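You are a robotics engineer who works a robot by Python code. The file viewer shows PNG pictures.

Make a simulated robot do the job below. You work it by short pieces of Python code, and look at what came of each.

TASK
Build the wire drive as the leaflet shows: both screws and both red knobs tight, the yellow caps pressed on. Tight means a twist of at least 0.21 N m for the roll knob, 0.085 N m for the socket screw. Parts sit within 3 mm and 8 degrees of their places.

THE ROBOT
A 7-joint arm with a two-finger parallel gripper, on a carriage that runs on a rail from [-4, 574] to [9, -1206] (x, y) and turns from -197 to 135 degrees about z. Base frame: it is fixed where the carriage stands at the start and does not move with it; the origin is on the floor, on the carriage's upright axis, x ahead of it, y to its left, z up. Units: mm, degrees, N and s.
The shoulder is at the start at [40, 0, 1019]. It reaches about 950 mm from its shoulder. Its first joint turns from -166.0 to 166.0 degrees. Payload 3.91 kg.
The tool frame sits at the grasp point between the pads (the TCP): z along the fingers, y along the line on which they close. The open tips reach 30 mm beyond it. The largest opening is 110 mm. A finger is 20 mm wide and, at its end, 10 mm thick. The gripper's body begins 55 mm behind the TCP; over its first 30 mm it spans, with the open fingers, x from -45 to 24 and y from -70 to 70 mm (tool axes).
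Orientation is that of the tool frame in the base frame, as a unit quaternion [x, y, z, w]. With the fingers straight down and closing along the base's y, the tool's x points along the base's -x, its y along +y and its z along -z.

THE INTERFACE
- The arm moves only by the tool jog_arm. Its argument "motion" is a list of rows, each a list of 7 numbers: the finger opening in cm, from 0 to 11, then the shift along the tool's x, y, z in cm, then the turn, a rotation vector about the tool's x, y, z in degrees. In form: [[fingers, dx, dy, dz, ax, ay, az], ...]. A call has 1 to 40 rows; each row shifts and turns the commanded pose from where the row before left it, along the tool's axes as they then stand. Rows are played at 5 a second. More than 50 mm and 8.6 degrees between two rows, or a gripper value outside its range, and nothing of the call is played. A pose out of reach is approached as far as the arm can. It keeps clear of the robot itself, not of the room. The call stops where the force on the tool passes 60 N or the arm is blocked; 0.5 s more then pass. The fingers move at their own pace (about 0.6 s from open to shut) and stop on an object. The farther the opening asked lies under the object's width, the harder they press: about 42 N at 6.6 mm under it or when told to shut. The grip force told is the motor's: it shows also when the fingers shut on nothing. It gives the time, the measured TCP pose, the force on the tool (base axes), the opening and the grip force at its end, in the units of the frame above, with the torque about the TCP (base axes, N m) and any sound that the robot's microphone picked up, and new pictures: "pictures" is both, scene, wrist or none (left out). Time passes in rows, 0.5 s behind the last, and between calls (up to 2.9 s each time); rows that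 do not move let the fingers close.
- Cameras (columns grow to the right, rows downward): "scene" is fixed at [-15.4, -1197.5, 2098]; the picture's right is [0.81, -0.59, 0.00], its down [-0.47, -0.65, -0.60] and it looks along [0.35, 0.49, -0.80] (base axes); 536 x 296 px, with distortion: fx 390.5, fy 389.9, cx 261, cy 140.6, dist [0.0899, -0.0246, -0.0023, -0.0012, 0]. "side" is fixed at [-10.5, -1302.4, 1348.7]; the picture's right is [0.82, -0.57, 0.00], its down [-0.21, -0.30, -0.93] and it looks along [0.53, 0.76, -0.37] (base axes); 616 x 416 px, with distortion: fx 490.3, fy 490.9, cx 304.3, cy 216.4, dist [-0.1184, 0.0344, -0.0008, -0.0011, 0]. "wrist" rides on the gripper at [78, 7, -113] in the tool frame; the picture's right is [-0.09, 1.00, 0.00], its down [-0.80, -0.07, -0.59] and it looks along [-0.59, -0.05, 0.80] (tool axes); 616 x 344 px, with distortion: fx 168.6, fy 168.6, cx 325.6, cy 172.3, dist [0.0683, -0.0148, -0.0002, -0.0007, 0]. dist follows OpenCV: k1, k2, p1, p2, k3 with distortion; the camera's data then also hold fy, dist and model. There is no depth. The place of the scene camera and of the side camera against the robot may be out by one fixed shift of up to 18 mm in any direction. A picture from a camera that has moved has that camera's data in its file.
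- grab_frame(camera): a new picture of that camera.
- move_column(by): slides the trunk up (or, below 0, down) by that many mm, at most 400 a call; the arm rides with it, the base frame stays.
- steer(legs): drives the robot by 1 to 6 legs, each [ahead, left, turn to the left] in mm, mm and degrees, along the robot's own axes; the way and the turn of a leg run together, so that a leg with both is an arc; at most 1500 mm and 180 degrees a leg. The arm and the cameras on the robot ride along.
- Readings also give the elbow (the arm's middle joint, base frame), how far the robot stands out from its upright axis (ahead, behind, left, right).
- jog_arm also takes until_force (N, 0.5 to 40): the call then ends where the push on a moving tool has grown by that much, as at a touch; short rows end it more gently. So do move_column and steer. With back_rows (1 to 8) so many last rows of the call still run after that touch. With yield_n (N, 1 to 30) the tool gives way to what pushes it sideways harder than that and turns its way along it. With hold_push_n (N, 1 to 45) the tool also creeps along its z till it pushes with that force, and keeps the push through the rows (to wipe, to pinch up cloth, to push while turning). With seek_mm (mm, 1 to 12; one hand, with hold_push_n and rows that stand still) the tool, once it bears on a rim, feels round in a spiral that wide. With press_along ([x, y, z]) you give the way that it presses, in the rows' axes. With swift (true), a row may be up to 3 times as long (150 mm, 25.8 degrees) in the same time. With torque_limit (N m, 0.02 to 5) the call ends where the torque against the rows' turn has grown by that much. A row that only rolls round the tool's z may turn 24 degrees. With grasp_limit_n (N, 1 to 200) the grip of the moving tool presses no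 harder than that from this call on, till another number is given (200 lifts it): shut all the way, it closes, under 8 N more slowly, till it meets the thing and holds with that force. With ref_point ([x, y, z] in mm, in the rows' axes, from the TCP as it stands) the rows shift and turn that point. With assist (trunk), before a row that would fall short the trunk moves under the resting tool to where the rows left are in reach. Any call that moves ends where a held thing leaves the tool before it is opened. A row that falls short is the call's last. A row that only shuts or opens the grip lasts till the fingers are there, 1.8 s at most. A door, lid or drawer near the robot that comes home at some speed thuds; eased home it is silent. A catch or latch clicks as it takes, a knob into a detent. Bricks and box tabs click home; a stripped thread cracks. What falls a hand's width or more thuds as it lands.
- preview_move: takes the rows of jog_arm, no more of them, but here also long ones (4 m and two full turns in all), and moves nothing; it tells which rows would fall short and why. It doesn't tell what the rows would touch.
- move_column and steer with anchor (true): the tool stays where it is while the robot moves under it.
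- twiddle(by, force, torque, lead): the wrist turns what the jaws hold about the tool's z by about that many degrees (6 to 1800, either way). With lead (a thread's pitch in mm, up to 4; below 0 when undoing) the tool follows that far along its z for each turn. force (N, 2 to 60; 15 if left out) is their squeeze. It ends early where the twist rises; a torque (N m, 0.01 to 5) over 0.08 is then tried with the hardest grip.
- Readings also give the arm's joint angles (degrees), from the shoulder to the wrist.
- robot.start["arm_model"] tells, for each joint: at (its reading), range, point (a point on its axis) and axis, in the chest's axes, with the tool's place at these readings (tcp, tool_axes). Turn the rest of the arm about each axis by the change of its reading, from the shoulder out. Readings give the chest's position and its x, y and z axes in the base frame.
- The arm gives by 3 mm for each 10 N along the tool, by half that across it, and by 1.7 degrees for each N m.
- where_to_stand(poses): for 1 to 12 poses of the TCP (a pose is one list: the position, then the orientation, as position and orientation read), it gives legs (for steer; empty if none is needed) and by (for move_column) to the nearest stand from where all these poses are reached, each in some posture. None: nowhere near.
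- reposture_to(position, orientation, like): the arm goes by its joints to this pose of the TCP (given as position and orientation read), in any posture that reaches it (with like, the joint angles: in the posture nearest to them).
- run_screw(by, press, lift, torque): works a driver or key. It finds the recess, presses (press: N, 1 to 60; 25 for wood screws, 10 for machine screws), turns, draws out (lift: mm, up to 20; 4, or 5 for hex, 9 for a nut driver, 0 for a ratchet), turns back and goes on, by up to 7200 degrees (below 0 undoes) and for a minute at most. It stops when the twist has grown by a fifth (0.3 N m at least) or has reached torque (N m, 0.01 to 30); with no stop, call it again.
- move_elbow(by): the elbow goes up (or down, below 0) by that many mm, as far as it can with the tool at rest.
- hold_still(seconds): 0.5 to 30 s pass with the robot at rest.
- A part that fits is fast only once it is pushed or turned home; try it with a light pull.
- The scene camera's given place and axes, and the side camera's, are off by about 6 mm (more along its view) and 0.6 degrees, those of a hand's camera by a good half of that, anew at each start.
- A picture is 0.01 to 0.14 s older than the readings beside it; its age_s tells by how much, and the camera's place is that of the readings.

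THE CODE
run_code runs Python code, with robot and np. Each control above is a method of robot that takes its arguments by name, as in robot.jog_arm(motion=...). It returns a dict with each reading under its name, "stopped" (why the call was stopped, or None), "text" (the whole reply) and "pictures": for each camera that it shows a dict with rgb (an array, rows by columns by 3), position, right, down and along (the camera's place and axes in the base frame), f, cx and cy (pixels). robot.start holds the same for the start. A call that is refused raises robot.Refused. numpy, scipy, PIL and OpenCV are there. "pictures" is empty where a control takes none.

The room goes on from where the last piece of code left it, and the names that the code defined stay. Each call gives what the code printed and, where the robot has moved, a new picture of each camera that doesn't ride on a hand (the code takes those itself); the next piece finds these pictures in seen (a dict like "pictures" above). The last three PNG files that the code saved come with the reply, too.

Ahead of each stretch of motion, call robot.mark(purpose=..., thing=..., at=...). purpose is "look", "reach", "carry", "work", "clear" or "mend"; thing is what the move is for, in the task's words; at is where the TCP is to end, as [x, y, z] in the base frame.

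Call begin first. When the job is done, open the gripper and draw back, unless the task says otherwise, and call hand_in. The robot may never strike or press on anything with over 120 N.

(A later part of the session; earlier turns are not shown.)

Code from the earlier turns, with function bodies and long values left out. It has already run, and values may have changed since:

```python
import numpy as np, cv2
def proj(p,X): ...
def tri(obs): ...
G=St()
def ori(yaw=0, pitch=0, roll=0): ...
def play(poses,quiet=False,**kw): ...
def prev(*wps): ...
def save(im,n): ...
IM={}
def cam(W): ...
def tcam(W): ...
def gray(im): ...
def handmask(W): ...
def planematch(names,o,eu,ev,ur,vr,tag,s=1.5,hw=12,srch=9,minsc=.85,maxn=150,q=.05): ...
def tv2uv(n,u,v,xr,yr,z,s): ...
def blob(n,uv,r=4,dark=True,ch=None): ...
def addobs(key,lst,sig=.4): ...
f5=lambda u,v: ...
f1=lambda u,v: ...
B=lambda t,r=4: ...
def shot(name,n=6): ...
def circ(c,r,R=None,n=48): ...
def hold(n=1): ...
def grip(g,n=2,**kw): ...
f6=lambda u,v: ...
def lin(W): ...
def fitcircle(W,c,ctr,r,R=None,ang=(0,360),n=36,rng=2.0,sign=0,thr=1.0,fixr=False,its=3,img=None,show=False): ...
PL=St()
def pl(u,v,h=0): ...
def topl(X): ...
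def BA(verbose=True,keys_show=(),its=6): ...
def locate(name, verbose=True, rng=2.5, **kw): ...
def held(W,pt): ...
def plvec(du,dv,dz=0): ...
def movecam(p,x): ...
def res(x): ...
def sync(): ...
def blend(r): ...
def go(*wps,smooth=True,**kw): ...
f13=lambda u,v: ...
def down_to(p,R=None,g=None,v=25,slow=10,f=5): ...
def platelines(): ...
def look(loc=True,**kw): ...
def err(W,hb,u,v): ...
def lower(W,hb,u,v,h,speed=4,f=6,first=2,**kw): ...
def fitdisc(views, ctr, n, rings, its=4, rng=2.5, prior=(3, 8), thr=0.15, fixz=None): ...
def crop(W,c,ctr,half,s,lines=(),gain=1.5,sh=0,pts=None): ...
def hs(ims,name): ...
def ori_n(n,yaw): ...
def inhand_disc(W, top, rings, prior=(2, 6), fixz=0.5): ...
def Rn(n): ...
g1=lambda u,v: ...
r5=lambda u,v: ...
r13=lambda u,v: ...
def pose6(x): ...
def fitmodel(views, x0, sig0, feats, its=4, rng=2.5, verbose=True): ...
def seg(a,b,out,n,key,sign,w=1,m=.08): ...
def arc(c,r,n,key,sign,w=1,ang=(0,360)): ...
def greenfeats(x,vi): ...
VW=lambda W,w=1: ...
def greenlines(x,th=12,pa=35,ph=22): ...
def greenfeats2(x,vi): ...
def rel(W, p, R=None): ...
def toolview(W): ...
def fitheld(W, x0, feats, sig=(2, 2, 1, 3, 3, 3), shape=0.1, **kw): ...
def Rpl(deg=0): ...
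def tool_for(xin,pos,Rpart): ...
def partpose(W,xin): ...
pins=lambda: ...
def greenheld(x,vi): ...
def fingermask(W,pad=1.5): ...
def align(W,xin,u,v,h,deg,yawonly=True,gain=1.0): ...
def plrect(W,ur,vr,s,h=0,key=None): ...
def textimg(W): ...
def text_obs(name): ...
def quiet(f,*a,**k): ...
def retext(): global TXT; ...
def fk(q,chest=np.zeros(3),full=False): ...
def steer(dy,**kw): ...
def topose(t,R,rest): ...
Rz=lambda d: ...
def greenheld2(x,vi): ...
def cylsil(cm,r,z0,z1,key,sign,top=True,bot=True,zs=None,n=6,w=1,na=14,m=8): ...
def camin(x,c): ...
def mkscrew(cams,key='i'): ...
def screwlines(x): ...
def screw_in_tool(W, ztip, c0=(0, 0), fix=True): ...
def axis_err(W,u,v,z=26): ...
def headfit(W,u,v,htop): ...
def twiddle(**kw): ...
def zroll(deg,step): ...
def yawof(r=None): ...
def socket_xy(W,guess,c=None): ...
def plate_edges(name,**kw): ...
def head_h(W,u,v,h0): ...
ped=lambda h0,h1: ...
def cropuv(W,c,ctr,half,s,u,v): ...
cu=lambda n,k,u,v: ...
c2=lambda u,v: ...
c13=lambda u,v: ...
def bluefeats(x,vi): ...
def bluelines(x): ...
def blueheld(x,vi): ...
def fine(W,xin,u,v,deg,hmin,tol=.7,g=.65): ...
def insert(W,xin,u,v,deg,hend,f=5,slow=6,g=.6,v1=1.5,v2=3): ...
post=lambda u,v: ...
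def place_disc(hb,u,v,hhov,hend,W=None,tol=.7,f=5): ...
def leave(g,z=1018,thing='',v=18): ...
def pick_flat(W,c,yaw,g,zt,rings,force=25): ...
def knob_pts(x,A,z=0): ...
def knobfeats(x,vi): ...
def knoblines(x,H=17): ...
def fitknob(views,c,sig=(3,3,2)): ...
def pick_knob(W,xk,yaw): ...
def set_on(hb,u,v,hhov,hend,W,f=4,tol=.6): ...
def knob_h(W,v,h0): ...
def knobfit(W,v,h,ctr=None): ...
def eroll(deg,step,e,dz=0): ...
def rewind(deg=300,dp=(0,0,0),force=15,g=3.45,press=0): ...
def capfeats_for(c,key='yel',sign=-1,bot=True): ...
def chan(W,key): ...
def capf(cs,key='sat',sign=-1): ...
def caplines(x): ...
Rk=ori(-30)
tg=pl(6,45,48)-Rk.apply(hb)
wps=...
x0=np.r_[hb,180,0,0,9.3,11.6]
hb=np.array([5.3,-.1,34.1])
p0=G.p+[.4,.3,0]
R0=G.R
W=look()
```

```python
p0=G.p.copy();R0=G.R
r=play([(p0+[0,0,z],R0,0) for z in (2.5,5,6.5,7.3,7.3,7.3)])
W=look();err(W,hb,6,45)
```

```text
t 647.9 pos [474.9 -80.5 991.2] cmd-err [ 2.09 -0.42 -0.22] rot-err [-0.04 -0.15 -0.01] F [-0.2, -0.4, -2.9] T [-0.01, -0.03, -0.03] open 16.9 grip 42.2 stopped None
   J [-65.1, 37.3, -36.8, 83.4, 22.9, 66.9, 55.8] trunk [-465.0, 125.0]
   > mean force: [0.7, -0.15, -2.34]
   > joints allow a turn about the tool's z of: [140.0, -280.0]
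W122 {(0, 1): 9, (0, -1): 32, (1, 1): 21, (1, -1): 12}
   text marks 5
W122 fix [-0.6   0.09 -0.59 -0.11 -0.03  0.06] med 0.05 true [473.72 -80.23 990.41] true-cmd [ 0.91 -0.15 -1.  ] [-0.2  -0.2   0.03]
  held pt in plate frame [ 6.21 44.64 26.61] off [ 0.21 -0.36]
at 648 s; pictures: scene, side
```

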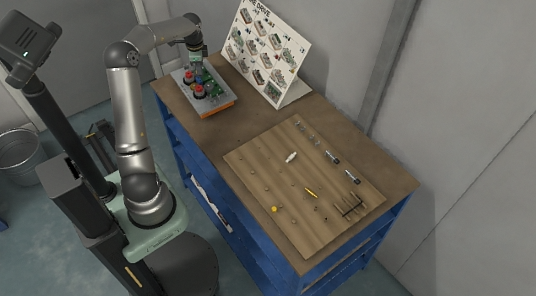

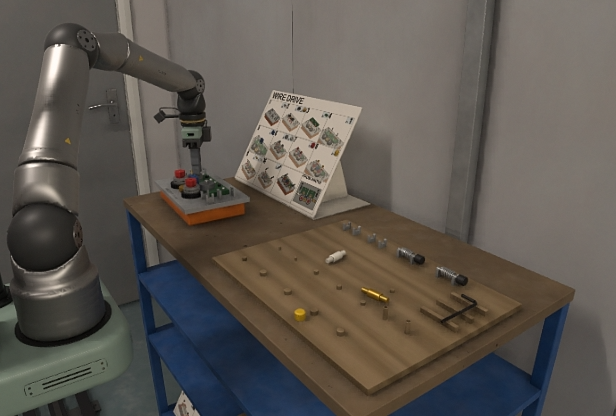

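```python
w0=leave(2.7,1030,'first yellow cap')
wps=[dict(p=[G.p[0],G.p[1],1020],v=16),dict(p=[440,-300,1040],R=ori(-20)),dict(p=[372,-722,990],R=ori(-5),g=2.8),dict(p=[368.5,-737,948],R=ori(-5),v=20)]
prev(*wps)
robot.mark(purpose='reach',thing='second yellow cap',at=[370,-737,925])
r=go(*wps)
W=look(False);c=cam(W)
def capfit(W,c,x0,**kw):
    # size and tilt are known: fit the place only
    def f(x,vi):
        y=np.r_[x[:3],x0[3:]];return capf([c])(y,0)
    return np.r_[fitmodel([(W,c,1,None)],x0[:6],[3,3,.01,.01,.01,.01],f,its=5,**kw)[:2],x0[2:]]
xc=capfit(W,c,np.r_[369.6,-737.2,891.7,0,0,0,9.4,11.8],rng=3);print(xc)
hs([crop(W,c,xc[:3],40,8,caplines(xc),gain=1.3),crop(W,c,xc[:3],40,8,gain=1.3)],'a.png')
```

```text
t 648.5 pos [473.7 -80.8 991. ] cmd-err [ 0.89 -0.72 -0.42] rot-err [-0.04 -0.15 -0.01] F [1.2, -0.6, -0.4] T [0.01, -0.03, 0.0] open 26.9 grip 0.1 stopped None
   J [-65.1, 37.2, -36.8, 83.3, 22.9, 67.1, 55.8] trunk [-465.0, 125.0]
   > mean force: [0.07, 0.04, -1.44]
   > joints allow a turn about the tool's z of: [140.0, -280.0]
22 every row is in reach
t 653.6 pos [ 369.  -738.3  949.3] cmd-err [ 0.5 -1.3  1.3] rot-err [ 0.11 -0.   -0.27] F [0.1, 0.5, -0.1] T [-0.01, -0.01, -0.02] open 27.7 grip 0.1 stopped None
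   J [-4.1, 23.6, -53.6, 118.1, 25.0, 50.3, -57.7] trunk [-465.0, 125.0]
   > joints allow a turn about the tool's z of: [270.0, -130.0]
fit [ 370.67 -735.8   891.7     0.      0.      0.  ] 
  sd [0.14 0.14 0.01 0.01 0.01 0.01] N 44 med 0.40
[ 370.67 -735.8   891.7     0.      0.      0.      9.4    11.8 ]
at 654 s; pictures: scene, side, a.png
```

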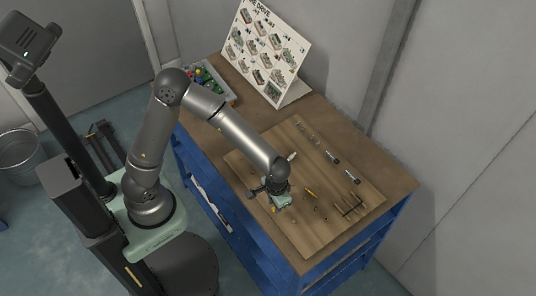

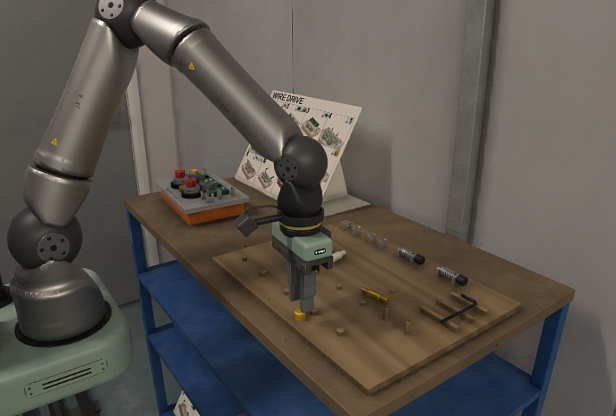

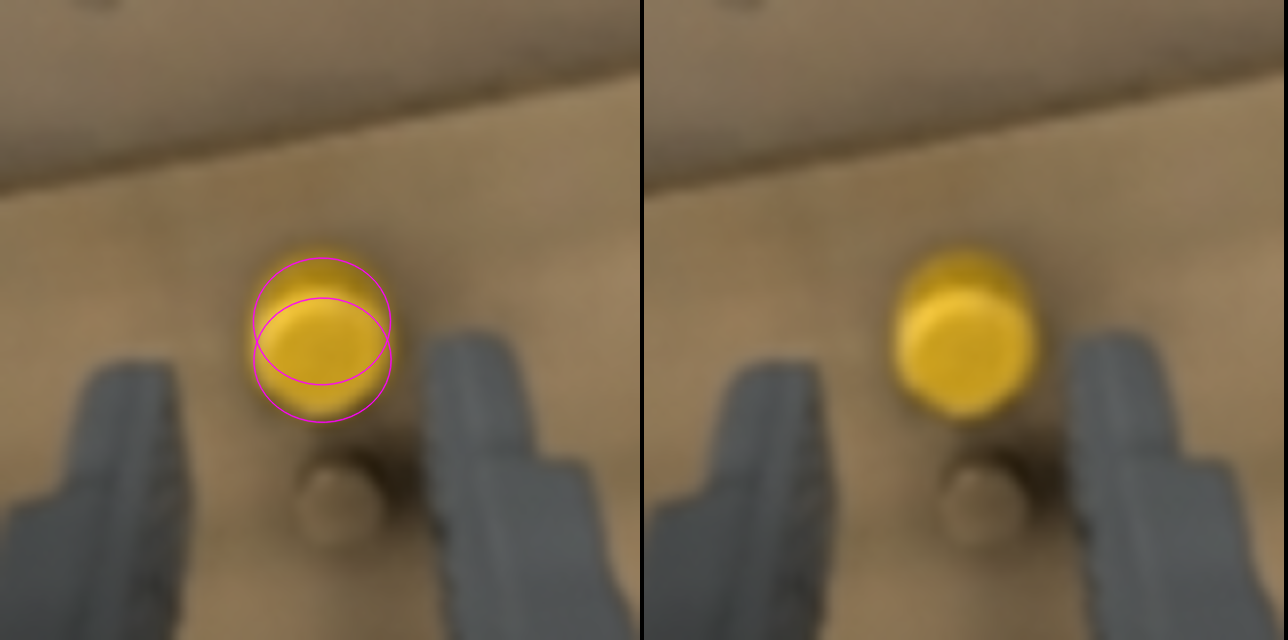

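```python
p_,R_=rel(W,[369.6,-735.7,925.3],ori(-5));p_=G.p+(p_-G.p)*[.8,.8,1]
r=down_to(p_,R_,v=11,slow=9,g=2.8);assert not r['stopped']
r=grip(0,3,grasp_limit_n=200);W=look(False);assert 15<r['opening']<19
hb=W['Rr'].inv().apply(np.array([369.6,-735.7,891.7])-W['P']);hb[1]=-.1;print(hb)
Rk=ori(-25);tg=pl(6,-45.2,48)-Rk.apply(hb)
robot.mark(purpose='carry',thing='second yellow cap',at=[round(float(a)) for a in tg-[0,0,21]])
wps=[dict(p=G.p+[0,0,30],v=20),dict(p=[395,-600,1025],R=ori(-10)),dict(p=[tg[0]-6,tg[1]-40,1035],R=Rk),dict(p=tg,R=Rk,v=20)]
r=go(*wps)
W=look();err(W,hb,6,-45.2)
x0=np.r_[hb,180,0,0,9.3,11.7]
hs([crop(W,tcam(W),[0,0,28],25,12,gain=1.5),crop(W,tcam(W),[0,0,28],25,12,caplines(x0),gain=1.5)],'a.png')
save(cv2.resize(W['rgb'],None,fx=2,fy=2,interpolation=cv2.INTER_CUBIC),'b.png')
```

```text
t 655.2 pos [ 371.2 -733.9  923.5] cmd-err [ 2.34  1.61 -0.54] rot-err [-0.05  0.23  0.15] F [-0.2, -0.6, -0.3] T [-0.01, -0.02, 0.0] open 27.7 grip 0.0 stopped None
   J [-2.4, 26.0, -51.0, 119.7, 27.4, 46.7, -59.6] trunk [-465.0, 125.0]
   > joints allow a turn about the tool's z of: [270.0, -130.0]
t 656.1 pos [ 369.6 -736.9  923.5] cmd-err [ 0.74 -1.39 -0.54] rot-err [-0.05  0.23  0.15] F [-0.6, 0.1, 0.1] T [-0.03, -0.03, -0.01] open 17.1 grip 42.0 stopped None
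   J [-2.3, 26.0, -50.9, 119.6, 27.4, 46.7, -59.8] trunk [-465.0, 125.0]
   > mean force: [-0.13, 0.3, 0.19]
   > joints allow a turn about the tool's z of: [270.0, -130.0]
[ 0.39 -0.1  32.12]
t 660.8 pos [ 465.1 -169.1 1008.5] cmd-err [ 1.05 -1.56 -1.3 ] rot-err [-0.11  0.02 -0.07] F [0.4, 0.1, 1.2] T [-0.02, -0.03, 0.01] open 17.1 grip 41.8 stopped None
   J [-64.8, 27.6, -40.4, 96.2, 19.6, 63.4, 44.4] trunk [-465.0, 125.0]
   > joints allow a turn about the tool's z of: [160.0, -240.0]
W125 {(0, 1): 21, (0, -1): 20, (1, 1): 15, (1, -1): 17}
   text marks 3
W125 fix [-0.03  0.51  0.69  0.15 -0.09  0.13] med 0.06 true [ 465.13 -168.21 1009.69] true-cmd [ 0.86 -0.36  0.15] [ 0.09 -0.15  0.1 ]
  held pt in plate frame [  7.19 -45.76  47.89] off [ 1.19 -0.56]
at 661 s; pictures: scene, side, a.png, b.png
```

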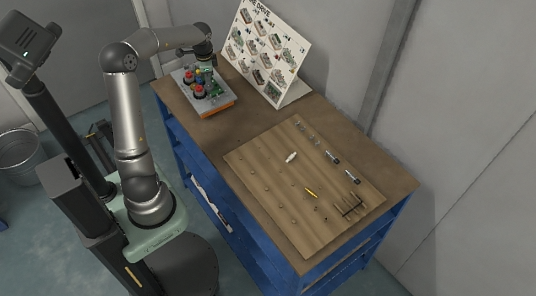

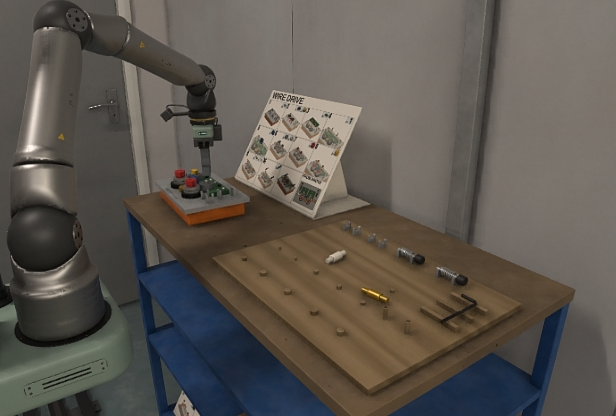

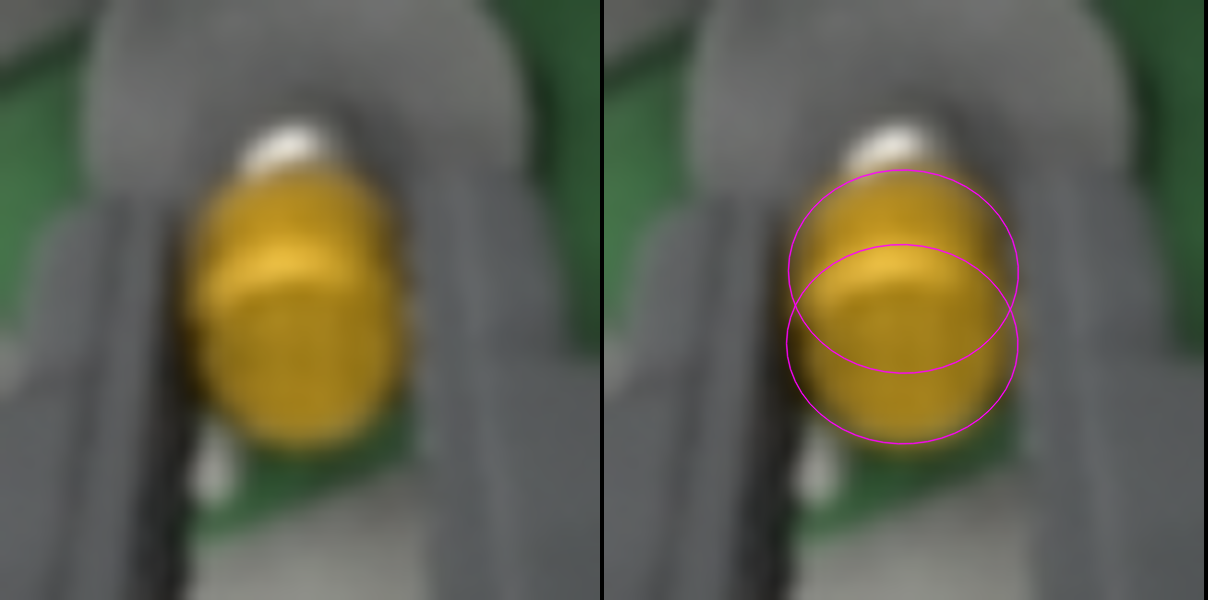

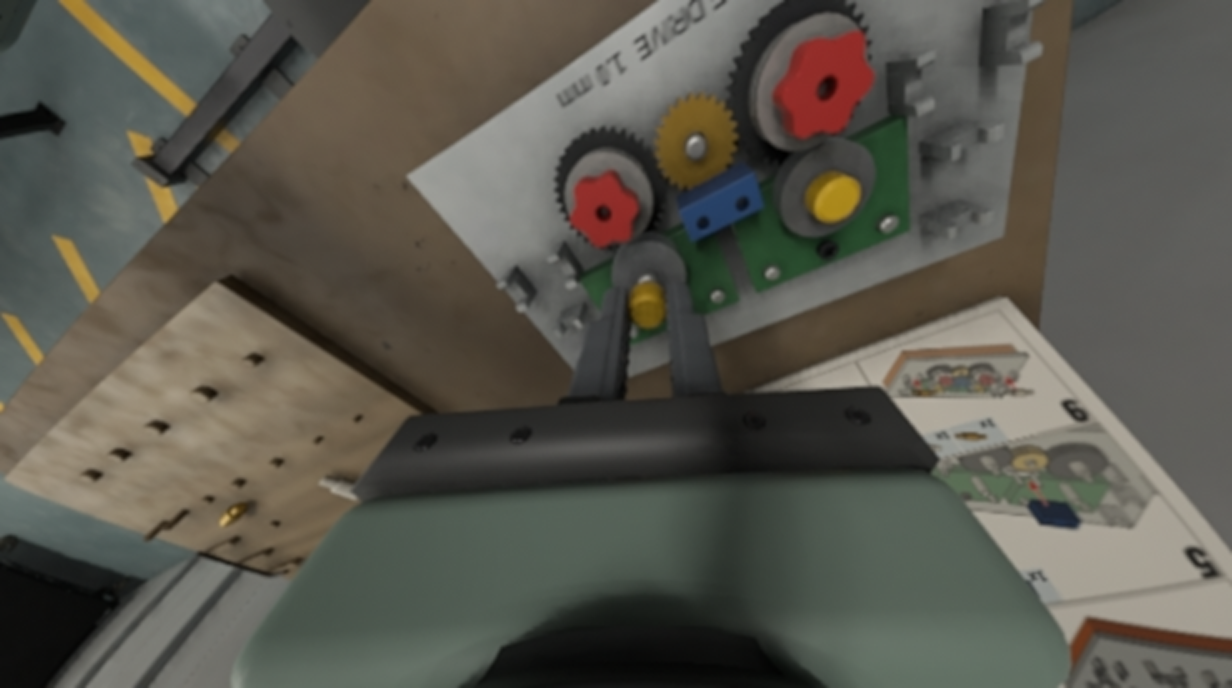

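```python
W,r=set_on(hb,6,-45.2,37,26,W,f=5)
hs([crop(W,tcam(W),[0,0,28],35,9,gain=1.5),crop(W,tcam(W),[0,0,28],35,9,caplines(x0),gain=1.5)],'a.png')
```

```text
held pt in plate frame [  7.19 -45.76  47.89] off [ 1.19 -0.56]
t 661.7 pos [ 462.3 -166.3 1000.1] cmd-err [-1.04  1.05 -0.05] rot-err [-0.09  0.02 -0.06] F [-0.8, -0.5, -0.3] T [-0.02, -0.01, -0.01] open 17.1 grip 41.9 stopped None
   J [-64.8, 27.9, -40.1, 97.3, 19.9, 62.0, 44.3] trunk [-465.0, 125.0]
   > joints allow a turn about the tool's z of: [160.0, -240.0]
W126 {(0, 1): 21, (0, -1): 21, (1, 1): 15, (1, -1): 16}
   text marks 3
W126 fix [-0.12 -0.31 -0.06  0.03 -0.1   0.15] med 0.05 true [ 462.51 -167.43 1000.61] true-cmd [-0.83 -0.08  0.47] [ 0.01 -0.17  0.14]
  held pt in plate frame [  4.54 -45.18  38.81] off [-1.46  0.02]
t 662.3 pos [ 463.1 -168.   999.1] cmd-err [-1.18 -0.58  0.45] rot-err [-0.09  0.02 -0.06] F [-0.3, -0.3, 0.1] T [-0.02, 0.01, 0.01] open 17.1 grip 41.8 stopped None
   J [-64.7, 28.1, -40.0, 97.4, 20.0, 61.8, 44.2] trunk [-465.0, 125.0]
   > joints allow a turn about the tool's z of: [160.0, -240.0]
W127 {(0, 1): 21, (0, -1): 21, (1, 1): 16, (1, -1): 15}
   text marks 3
W127 fix [-0.09 -0.29 -0.31  0.04 -0.19  0.12] med 0.06 true [ 462.84 -167.71  999.07] true-cmd [-1.45 -0.29  0.42] [-0.04 -0.22  0.13]
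  held pt in plate frame [  4.92 -45.47  37.27] off [-1.08 -0.27]
t 664.2 pos [ 464.  -168.2  988.3] cmd-err [-0.94 -0.9   0.92] rot-err [-0.2   0.04 -0.06] F [0.5, -0.8, 1.8] T [-0.05, 0.05, 0.02] open 17.1 grip 42.3 stopped None
   J [-64.1, 29.0, -39.5, 97.8, 20.6, 60.7, 43.7] trunk [-465.0, 125.0]
   > joints allow a turn about the tool's z of: [160.0, -240.0]
   > heard: snap
W128 {(0, 1): 21, (0, -1): 20, (1, 1): 14, (1, -1): 15}
   text marks 3
W128 fix [ 0.41  0.57 -0.33  0.1  -0.05  0.11] med 0.06 true [ 464.61 -167.78  988.48] true-cmd [-0.33 -0.49  1.1 ] [-0.   -0.06  0.09]
  held pt in plate frame [  6.6  -45.42  26.68] off [ 0.6  -0.22]
at 664 s; pictures: scene, side, a.png
```

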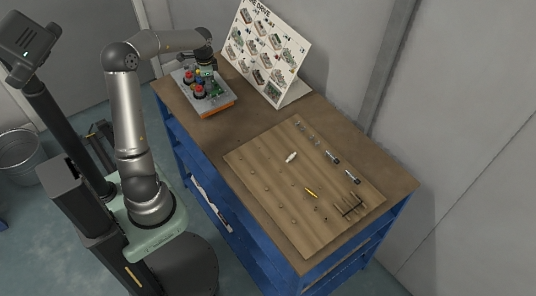

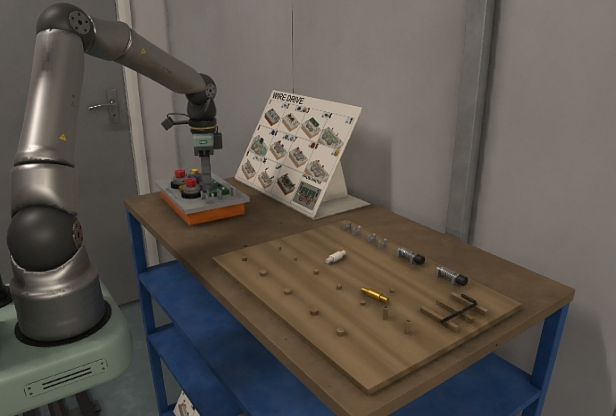

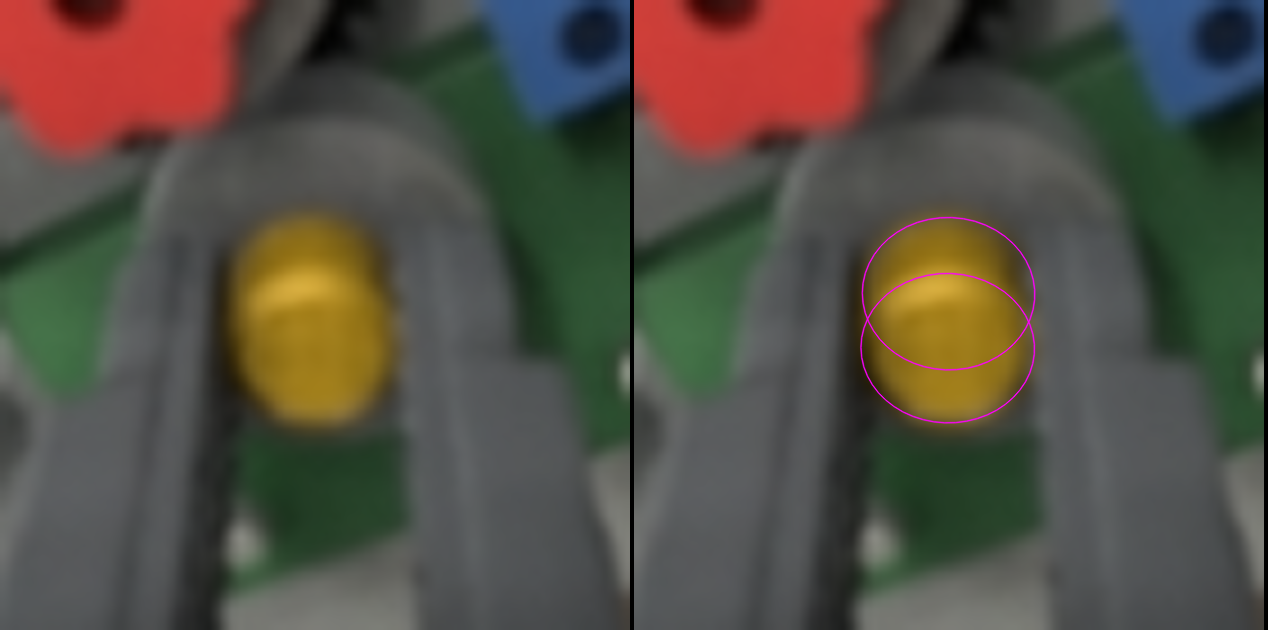

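```python
robot.mark(purpose='work',thing='second yellow cap',at=[round(float(a)) for a in G.p])
p0=G.p.copy();R0=G.R
r=play([(p0+[0,0,-1.25*(i+1)],R0,0) for i in range(4)],until_force=15);W=look();err(W,hb,6,-45.2)
p1=G.p.copy();up=W['P'][2]-p1[2]+1.3
r=play([(p1+[0,0,up*k],R0,0) for k in (.35,.7,.9,1,1,1)]);W=look();err(W,hb,6,-45.2)
```

```text
t 665.3 pos [ 463.8 -168.4  988.3] cmd-err [-1.14 -1.1   5.92] rot-err [ 0.2  -0.28  0.06] F [3.3, 0.3, 14.7] T [-0.02, 0.0, -0.01] open 17.1 grip 41.7 stopped None
   J [-64.1, 28.9, -39.4, 98.0, 20.6, 60.3, 43.6] trunk [-465.0, 125.0]
   > joints allow a turn about the tool's z of: [160.0, -280.0]
W129 {(0, 1): 21, (0, -1): 20, (1, 1): 14, (1, -1): 15}
   text marks 3
W129 fix [ 0.08 -0.09 -0.5  -0.01  0.    0.09] med 0.07 true [ 464.45 -167.91  988.43] true-cmd [-0.49 -0.61  6.05] [ 0.18 -0.29  0.11]
  held pt in plate frame [  6.57 -45.45  26.63] off [ 0.57 -0.25]
t 666.6 pos [ 464.  -168.2  988.3] cmd-err [-0.94 -0.9  -1.43] rot-err [-0.2   0.04  0.06] F [-0.8, -1.2, -3.1] T [-0.03, 0.11, -0.02] open 17.1 grip 42.0 stopped None
   J [-64.0, 29.0, -39.3, 97.7, 20.4, 60.9, 43.8] trunk [-465.0, 125.0]
   > mean force: [-1.18, -2.55, -2.37]
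   > joints allow a turn about the tool's z of: [160.0, -240.0]
W130 {(0, 1): 21, (0, -1): 20, (1, 1): 14, (1, -1): 15}
   text marks 3
W130 fix [ 0.27  0.3  -0.76  0.01 -0.01  0.06] med 0.06 true [ 464.6  -167.69  988.47] true-cmd [-0.34 -0.39 -1.25] [-0.16 -0.01  0.13]
  held pt in plate frame [  6.57 -45.42  26.67] off [ 0.57 -0.22]
at 667 s; pictures: scene, side
```

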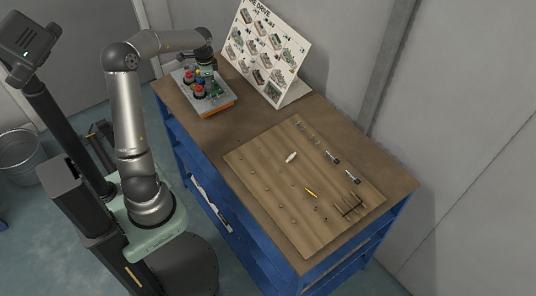

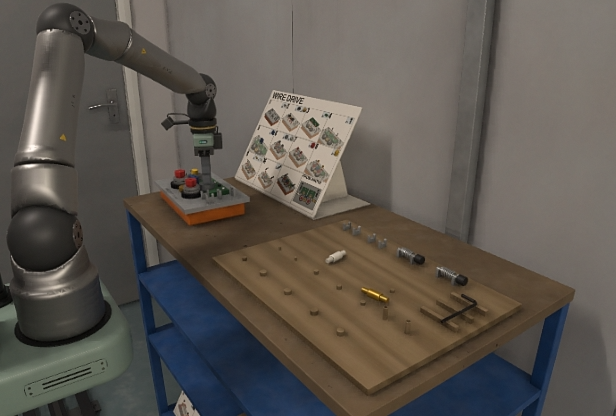

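```python
def vis(W,X):
    c=cam(W);d=np.array(X)-c['position'];z=d@c['along']
    if z<30: return 0
    uv=proj(c,X)[0]
    if not(25<uv[0]<590 and 25<uv[1]<320): return 0
    m=handmask(W)
    if m[int(uv[1])-14:int(uv[1])+14,int(uv[0])-14:int(uv[0])+14].min()==0: return 0
    return 168.6/z
for nm,X in [('L guide',pl(-15.5,102,15)),('R guide',pl(-15.5,-102,15)),('L tens',pl(36,107,15)),('R tens',pl(36,-107,15))]:
    L=[]
    for n,w in IM.items():
        if 'P' not in w or np.linalg.norm(w['P'][:2]-PL.x[:2])>200: continue
        s=vis(w,X)
        if s>0:
            d=topl(cam(w)['position'])-topl(X);L.append((n,round(s,2),int(np.degrees(np.arctan2(d[1],d[0]))),int(np.degrees(np.arctan2(d[2],np.hypot(d[0],d[1]))))))
    L.sort(key=lambda a:-a[1]);print(nm,L[:40])
```

```text
L guide [('W18', np.float64(1.43), 120, 77), ('W128', np.float64(1.38), -114, 52), ('W129', np.float64(1.38), -114, 52), ('W130', np.float64(1.38), -114, 52), ('W127', np.float64(1.28), -115, 53), ('W126', np.float64(1.27), -115, 54), ('W125', np.float64(1.21), -113, 55), ('W17', np.float64(1.19), 120, 79), ('W120', np.float64(1.18), -159, 73), ('W121', np.float64(1.18), -159, 73), ('W122', np.float64(1.18), -160, 73), ('W110', np.float64(1.17), 96, 82), ('W111', np.float64(1.17), 26, 80), ('W112', np.float64(1.17), 27, 80), ('W113', np.float64(1.17), 26, 80), ('W114', np.float64(1.17), 32, 80), ('W102', np.float64(1.15), -130, 49), ('W119', np.float64(1.12), -159, 74), ('W118', np.float64(1.11), -160, 75), ('W100', np.float64(1.09), -66, 48), ('W16', np.float64(1.07), 122, 80), ('W11', np.float64(1.06), -137, 43), ('W117', np.float64(1.05), -161, 76), ('W8', np.float64(1.03), -111, 58), ('W57', np.float64(1.0), -5, 48), ('W90', np.float64(1.0), -125, 40), ('W58', np.float64(0.99), -5, 48),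 ('W10', np.float64(0.96), -136, 47), ('W89', np.float64(0.94), -125, 42), ('W12', np.float64(0.93), -133, 57), ('W87', np.float64(0.92), -126, 43), ('W88', np.float64(0.92), -125, 43), ('W35', np.float64(0.91), -50, 31), ('W92', np.float64(0.87), -103, 14), ('W9', np.float64(0.86), -136, 52), ('W34', np.float64(0.85), -51, 35), ('W86', np.float64(0.84), -126, 46), ('W1', np.float64(0.79), -113, 57), ('W33', np.float64(0.78), -50, 39), ('W91', np.float64(0.76), -103, 19)]
R guide [('W47', np.float64(1.45), -35, 82), ('W42', np.float64(1.34), -25, 70), ('W41', np.float64(1.32), -28, 68), ('W40', np.float64(1.19), -29, 71), ('W39', np.float64(1.04), -27, 74), ('W11', np.float64(1.0), 131, 40), ('W97', np.float64(0.98), 166, 59), ('W8', np.float64(0.97), 112, 59), ('W96', np.float64(0.97), 167, 59), ('W128', np.float64(0.96), 117, 55), ('W129', np.float64(0.96), 118, 55), ('W130', np.float64(0.95), 117, 55), ('W83', np.float64(0.93), 122, 37), ('W94', np.float64(0.93), 167, 61), ('W95', np.float64(0.93), 167, 60), ('W10', np.float64(0.91), 132, 45), ('W34', np.float64(0.91), 20, 46), ('W127', np.float64(0.91), 118, 57), ('W93', np.float64(0.88), 167, 62), ('W125', np.float64(0.87), 117, 59), ('W81', np.float64(0.86), 122, 40), ('W82', np.float64(0.86), 122, 40), ('W9', np.float64(0.82), 132, 49), ('W33', np.float64(0.82), 20, 50), ('W121', np.float64(0.82), 102, 39), ('W122', np.float64(0.82), 102, 39), ('W120', np.float64(0.81), 103, 39), ('W80', np.float64(0.8), 122, 44), ('W1', np.float64(0.79), 138, 70), ('W119', np.float64(0.79), 102, 40), ('W118', np.float64(0.78), 102, 41), ('W117', np.float64(0.75), 102, 42)]
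L tens [('W18', np.float64(1.48), 162, 61), ('W111', np.float64(1.34), 166, 80), ('W112', np.float64(1.34), 164, 80), ('W114', np.float64(1.34), 163, 79), ('W110', np.float64(1.25), 162, 70), ('W17', np.float64(1.22), 163, 66), ('W57', np.float64(1.2), -13, 62), ('W58', np.float64(1.18), -13, 62), ('W35', np.float64(1.14), -64, 35), ('W130', np.float64(1.14), -131, 45), ('W128', np.float64(1.13), -131, 45), ('W129', np.float64(1.13), -131, 45), ('W16', np.float64(1.1), 163, 68), ('W127', np.float64(1.07), -131, 47), ('W34', np.float64(1.06), -65, 38), ('W126', np.float64(1.06), -132, 47), ('W125', np.float64(1.02), -131, 49), ('W122', np.float64(1.01), -167, 58), ('W120', np.float64(1.0), -167, 58), ('W121', np.float64(1.0), -167, 58), ('W102', np.float64(0.98), -141, 42), ('W109', np.float64(0.98), -95, 54), ('W119', np.float64(0.96), -167, 60), ('W33', np.float64(0.95), -64, 43), ('W118', np.float64(0.95), -168, 60), ('W107', np.float64(0.94), -96, 56), ('W108', np.float64(0.94), -96, 55), ('W117', np.float64(0.91), -168, 61), ('W106', np.float64(0.89), -96, 57), ('W8', np.float64(0.87), -130, 51), ('W12', np.float64(0.8), -145, 49), ('W1', np.float64(0.67), -127, 52)]
R tens [('W77', np.float64(1.4), 133, 46), ('W42', np.float64(1.34), -105, 83), ('W41', np.float64(1.33), -98, 81), ('W47', np.float64(1.31), -170, 75), ('W35', np.float64(1.24), 34, 53), ('W40', np.float64(1.2), -101, 82), ('W75', np.float64(1.19), 133, 51), ('W76', np.float64(1.19), 133, 51), ('W100', np.float64(1.17), 83, 66), ('W34', np.float64(1.14), 35, 57), ('W74', np.float64(1.11), 132, 53), ('W39', np.float64(1.04), -101, 83), ('W33', np.float64(1.02), 34, 60), ('W101', np.float64(0.85), 106, 48), ('W96', np.float64(0.84), 169, 47), ('W8', np.float64(0.82), 131, 52), ('W94', np.float64(0.81), 170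, 49), ('W93', np.float64(0.78), 169, 51), ('W1', np.float64(0.67), 151, 62)]
at 667 s; pictures: none, as the robot has not moved
```

```python
def fv(n,X,half=45,s=6,lines=(),gain=1.3): 
    w=IM[n];im=crop(w,cam(w),X,half,s,lines,gain=gain,sh=0).copy();cv2.putText(im,n,(5,20),0,.7,(0,255,255),2);return im
X=pl(-10,102,15)
a=[fv(n,X) for n in ['W18','W128','W111']];b=[fv(n,X) for n in ['W100','W120','W57']]
save(np.vstack([np.hstack(a),np.hstack(b)]),'a.png')
X=pl(36,107,15)
a=[fv(n,X) for n in ['W18','W111','W57']];b=[fv(n,X) for n in ['W35','W130','W109']]
save(np.vstack([np.hstack(a),np.hstack(b)]),'b.png')
```

```text
at 667 s; pictures: a.png, b.png
```

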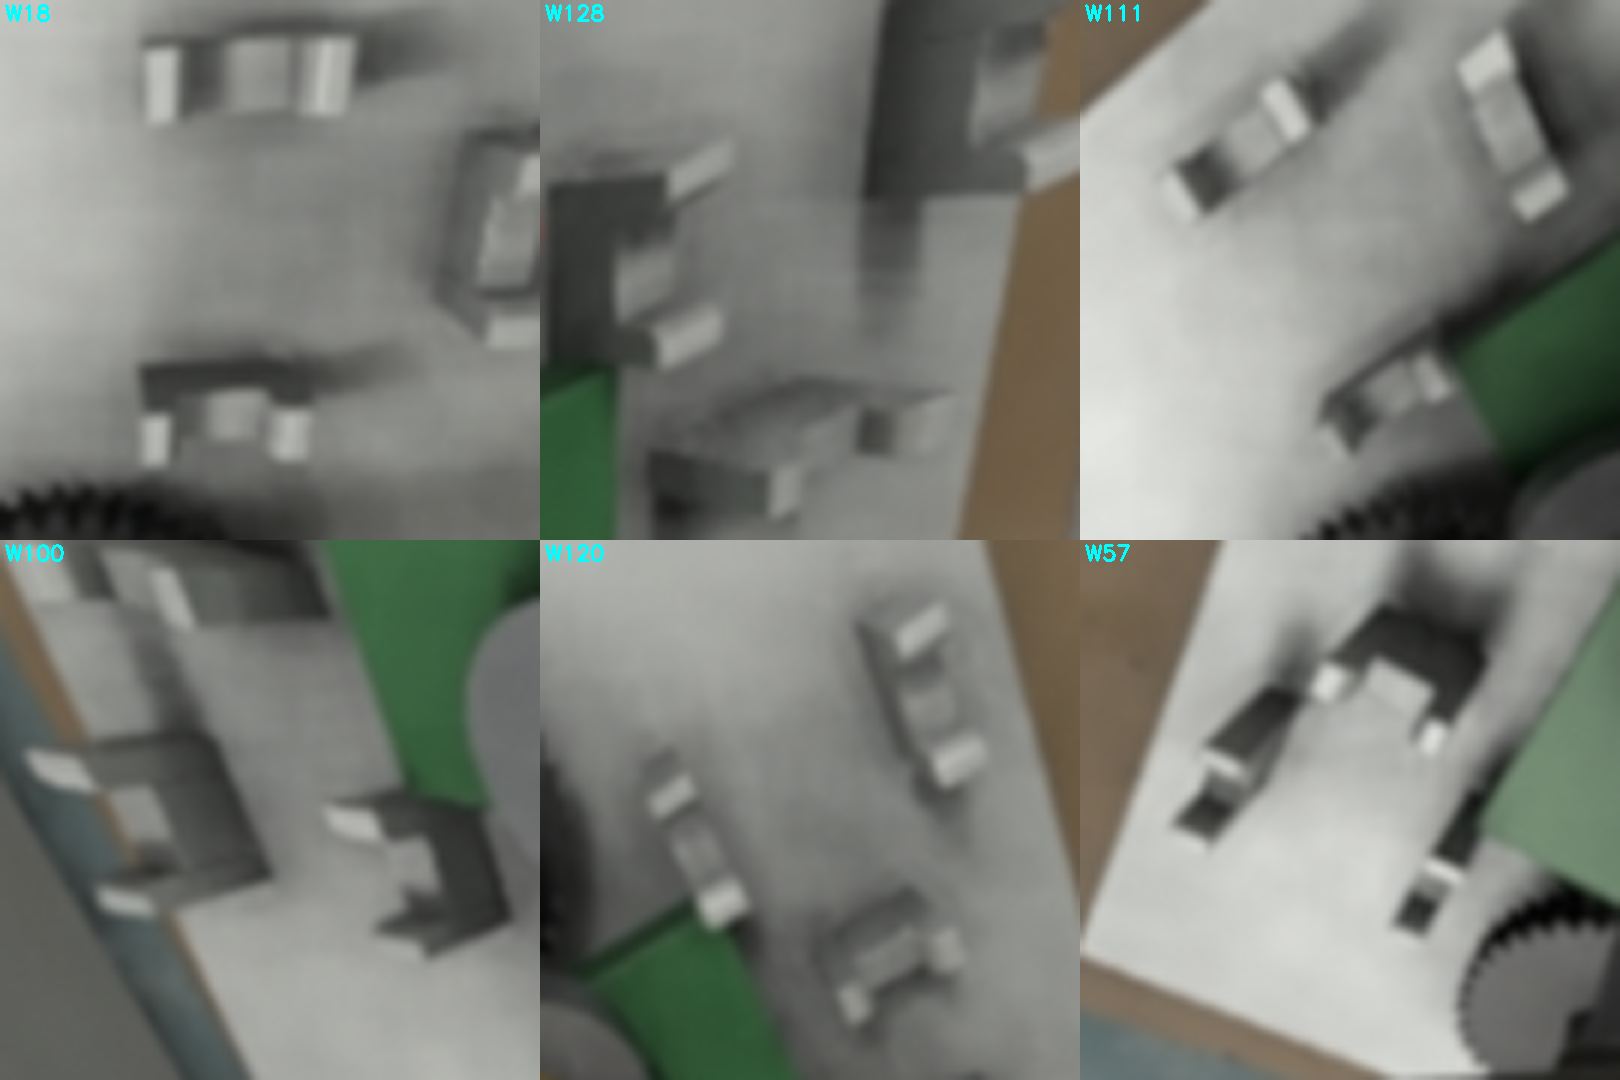

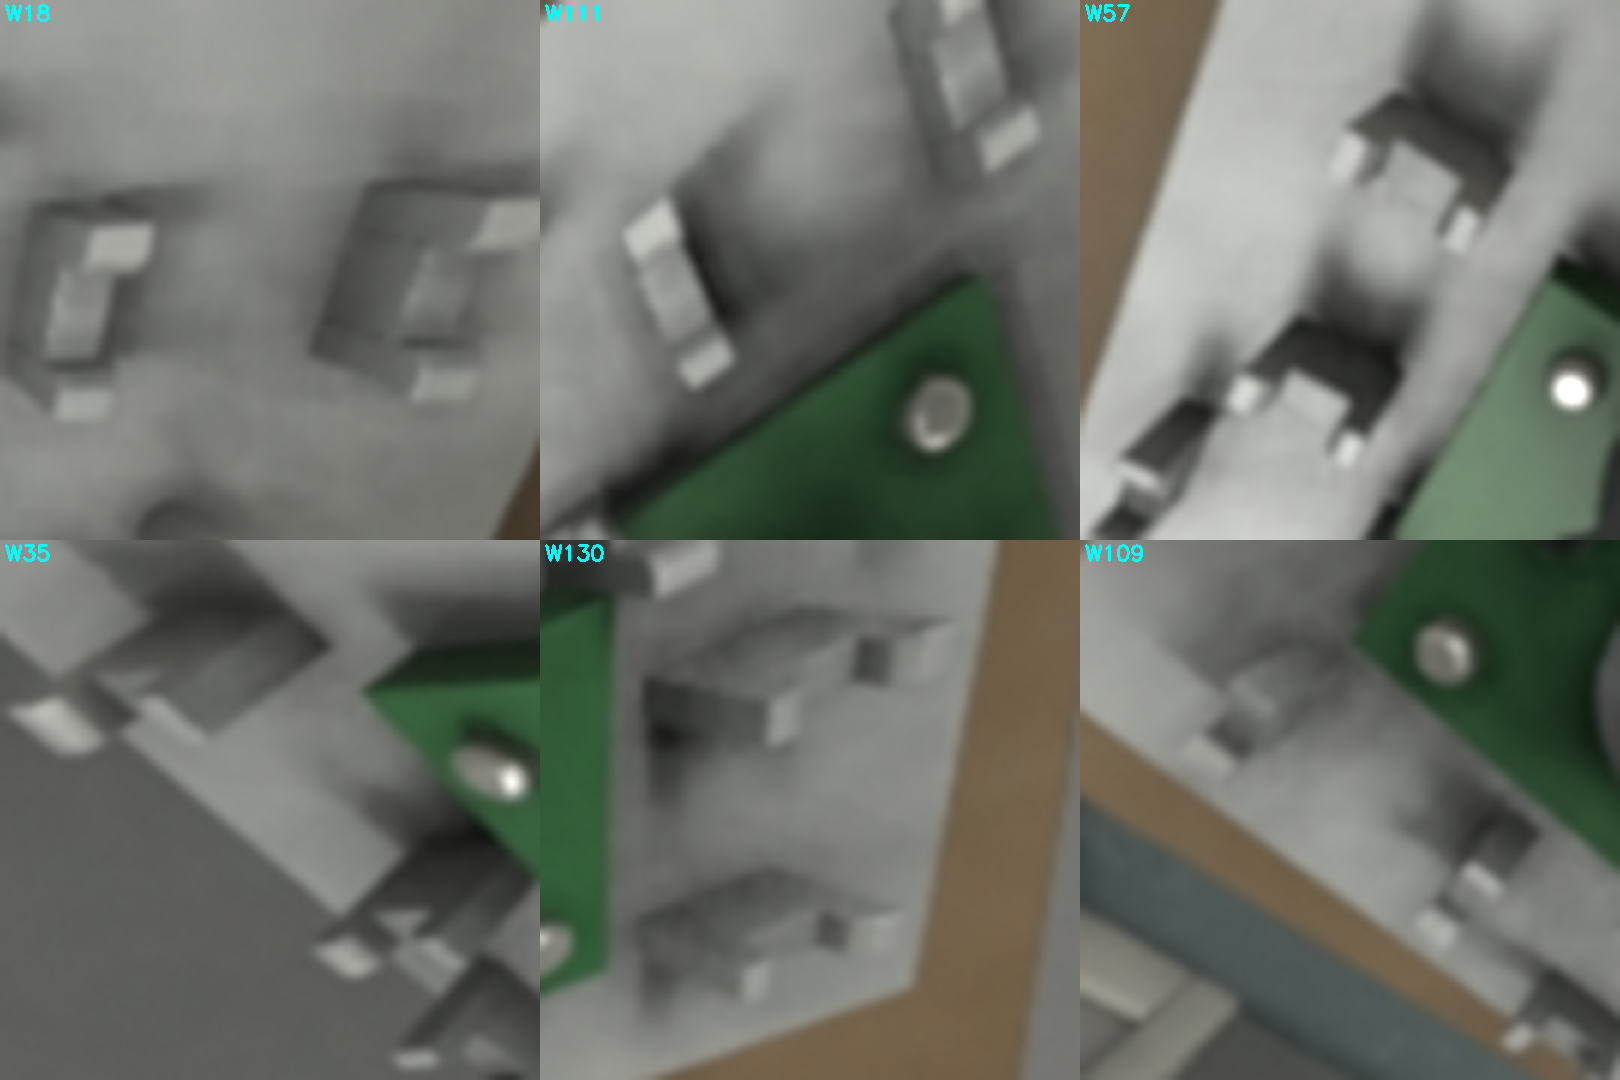

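```python
def T(X,obs,half=45,s=6):
    o=[(cam(IM[n]),cropuv(IM[n],cam(IM[n]),X,half,s,u,v)) for n,u,v in obs];P,e=tri(o);return np.round(topl(P),1),e
X=pl(-10,102,15)
print('outer A',T(X,[('W18',162,84),('W111',105,196),('W100',128,362),('W120',380,90)]))
print('outer B',T(X,[('W18',330,76),('W111',206,108),('W100',62,230),('W120',418,222),('W57',145,224)]))
print('outer floor',T(X,[('W18',258,72),('W128',465,100),('W100',140,272),('W120',390,165)]))
print('inner A',T(X,[('W18',156,438),('W128',160,168),('W111',255,440),('W100',400,400),('W120',130,254)]))
print('inner B',T(X,[('W18',290,436),('W128',148,336),('W111',352,376),('W100',355,282),('W120',180,365),('W57',360,330)]))
print('inner floor',T(X,[('W18',236,414),('W128',105,282),('W111',310,392),('W120',160,320)]))
X=pl(36,107,15)
print('near out',T(X,[('W18',118,245),('W111',112,226),('W57',165,394),('W35',348,418),('W130',382,100)]))
print('near in',T(X,[('W18',84,402),('W111',166,366),('W57',268,448),('W130',245,178),('W109',400,342)]))
print('near floor',T(X,[('W18',80,315),('W111',135,295),('W57',232,400)]))
print('far out',T(X,[('W57',268,156),('W35',60,186),('W130',335,392),('W109',130,215)]))
print('far in',T(X,[('W18',444,384),('W111',470,138),('W57',382,230),('W35',170,180),('W130',212,440)]))
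print('far floor',T(X,[('W18',440,295),('W111',428,78),('W57',338,180)]))
```

```text
outer A (array([-23.3, 120.1,  21.4]), [0.1, 0.5, 0.3, 0.3])
outer B (array([ -7. , 120. ,  21.6]), [0.2, 0.5, 0.2, 0.2, 0.4])
outer floor (array([-13.1, 120.2,  14. ]), [0.2, 0.3, 0.4, 0.2])
inner A (array([-23.3,  86.3,  20.9]), [0.3, 0.4, 0.2, 0.6, 0.6])
inner B (array([-7.1, 86.2, 21.6]), [0.4, 0.0, 0.6, 0.2, 0.5, 0.8])
inner floor (array([-12.9,  86.2,  14.5]), [0.3, 0.3, 0.7, 0.6])
near out (array([ 15.5, 111.4,  21.9]), [0.8, 0.9, 0.5, 0.3, 1.1])
near in (array([15.9, 96.8, 23.3]), [0.2, 0.4, 0.2, 0.1, 0.2])
near floor (array([ 15.9, 104.3,  16.8]), [0.1, 0.0, 0.1])
far out (array([ 53.6, 111.1,  21.9]), [0.8, 0.1, 0.2, 0.9])
far in (array([53.8, 96.7, 23. ]), [0.1, 0.3, 0.3, 0.0, 0.3])
far floor (array([ 53.4, 104. ,  17. ]), [0.1, 0.5, 0.4])
at 667 s; pictures: none, as the robot has not moved
```

```python
def forklines(uc,vc,alongv,slot,wid,th,hf,ht,ch=2.5):
    prof=[(-wid/2,0),(-wid/2,ht),(-slot/2-ch,ht),(-slot/2,ht-ch),(-slot/2,hf),(slot/2,hf),(slot/2,ht-ch),(slot/2+ch,ht),(wid/2,ht),(wid/2,0),(-wid/2,0)]
    f=(lambda a,t,h:pl(uc+a,vc+t,h)) if alongv else (lambda a,t,h:pl(uc+t,vc+a,h))
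    L=[np.array([f(a,t,h) for a,h in prof]) for t in(-th/2,th/2)]
    L+=[np.array([f(a,-th/2,h),f(a,th/2,h)]) for a,h in prof[1:9]];return L
def allforks():
    L=[]
    for s in(1,-1):
        for v in(86.2,120.1): L+=forklines(-15.15,s*v,True,12.6,20,5.5,14,23)
        for u in(15.8,53.6): L+=forklines(u,s*104.1,False,10.6,18.2,5.5,16.9,24)
    return L
L=allforks()
X=pl(5,102,15);a=[fv(n,X,54,5,L) for n in ['W128','W100','W57']]
X=pl(5,-102,15);b=[fv(n,X,54,5,L) for n in ['W47','W42','W128']]
save(np.vstack([np.hstack(a),np.hstack(b)]),'a.png')
X=pl(35,-104,15);a=[fv(n,X,45,6,L) for n in ['W77','W35','W100']]
save(np.hstack(a),'b.png')
for nm,X in [('white',[547,-602,898]),('brass',[511,-760,898]),('t1',[668,-690,905]),('t2',[668,-795,905])]:
    Ls=[]
    for n,w in IM.items():
        if 'P' not in w: continue
        s=vis(w,X)
        if s>0.5:
            d=cam(w)['position']-X;Ls.append((n,round(float(s),2),int(np.degrees(np.arctan2(d[1],d[0]))),int(np.degrees(np.arctan2(d[2],np.hypot(d[0],d[1]))))))
    Ls.sort(key=lambda a:-a[1]);print(nm,Ls[:20])
```

```text
white [('W79', 1.25, -130, 59), ('W6', 1.08, 93, 15), ('W7', 1.08, 93, 15), ('W78', 1.01, -129, 64), ('W116', 0.96, 78, 39), ('W115', 0.86, 79, 43), ('W73', 0.82, -129, 27), ('W72', 0.72, -129, 32), ('W85', 0.69, -135, 21), ('W49', 0.64, -80, 21), ('W50', 0.64, -80, 21), ('W84', 0.63, -135, 24), ('W11', 0.56, 112, 18), ('W8', 0.55, 106, 24), ('W90', 0.54, 114, 21), ('W10', 0.53, 112, 20), ('W83', 0.53, 110, 17), ('W89', 0.53, 114, 22), ('W87', 0.52, 114, 22), ('W88', 0.52, 114, 22)]
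brass [('W79', 1.32, 99, 54), ('W37', 1.11, -24, 31), ('W38', 1.11, -24, 31), ('W78', 1.06, 100, 61), ('W36', 0.99, -23, 36), ('W49', 0.96, -64, 33), ('W50', 0.96, -64, 33), ('W5', 0.85, 89, 17), ('W100', 0.83, 90, 19), ('W48', 0.82, -65, 38), ('W116', 0.72, 78, 22), ('W115', 0.66, 78, 25)]
t1 [('W4', 0.91, 105, 11)]
t2 [('W37', 1.22, -48, 60), ('W38', 1.22, -48, 60), ('W92', 1.08, 123, 12), ('W36', 1.07, -45, 64), ('W91', 0.94, 123, 15), ('W4', 0.88, 102, 9)]
at 667 s; pictures: a.png, b.png
```

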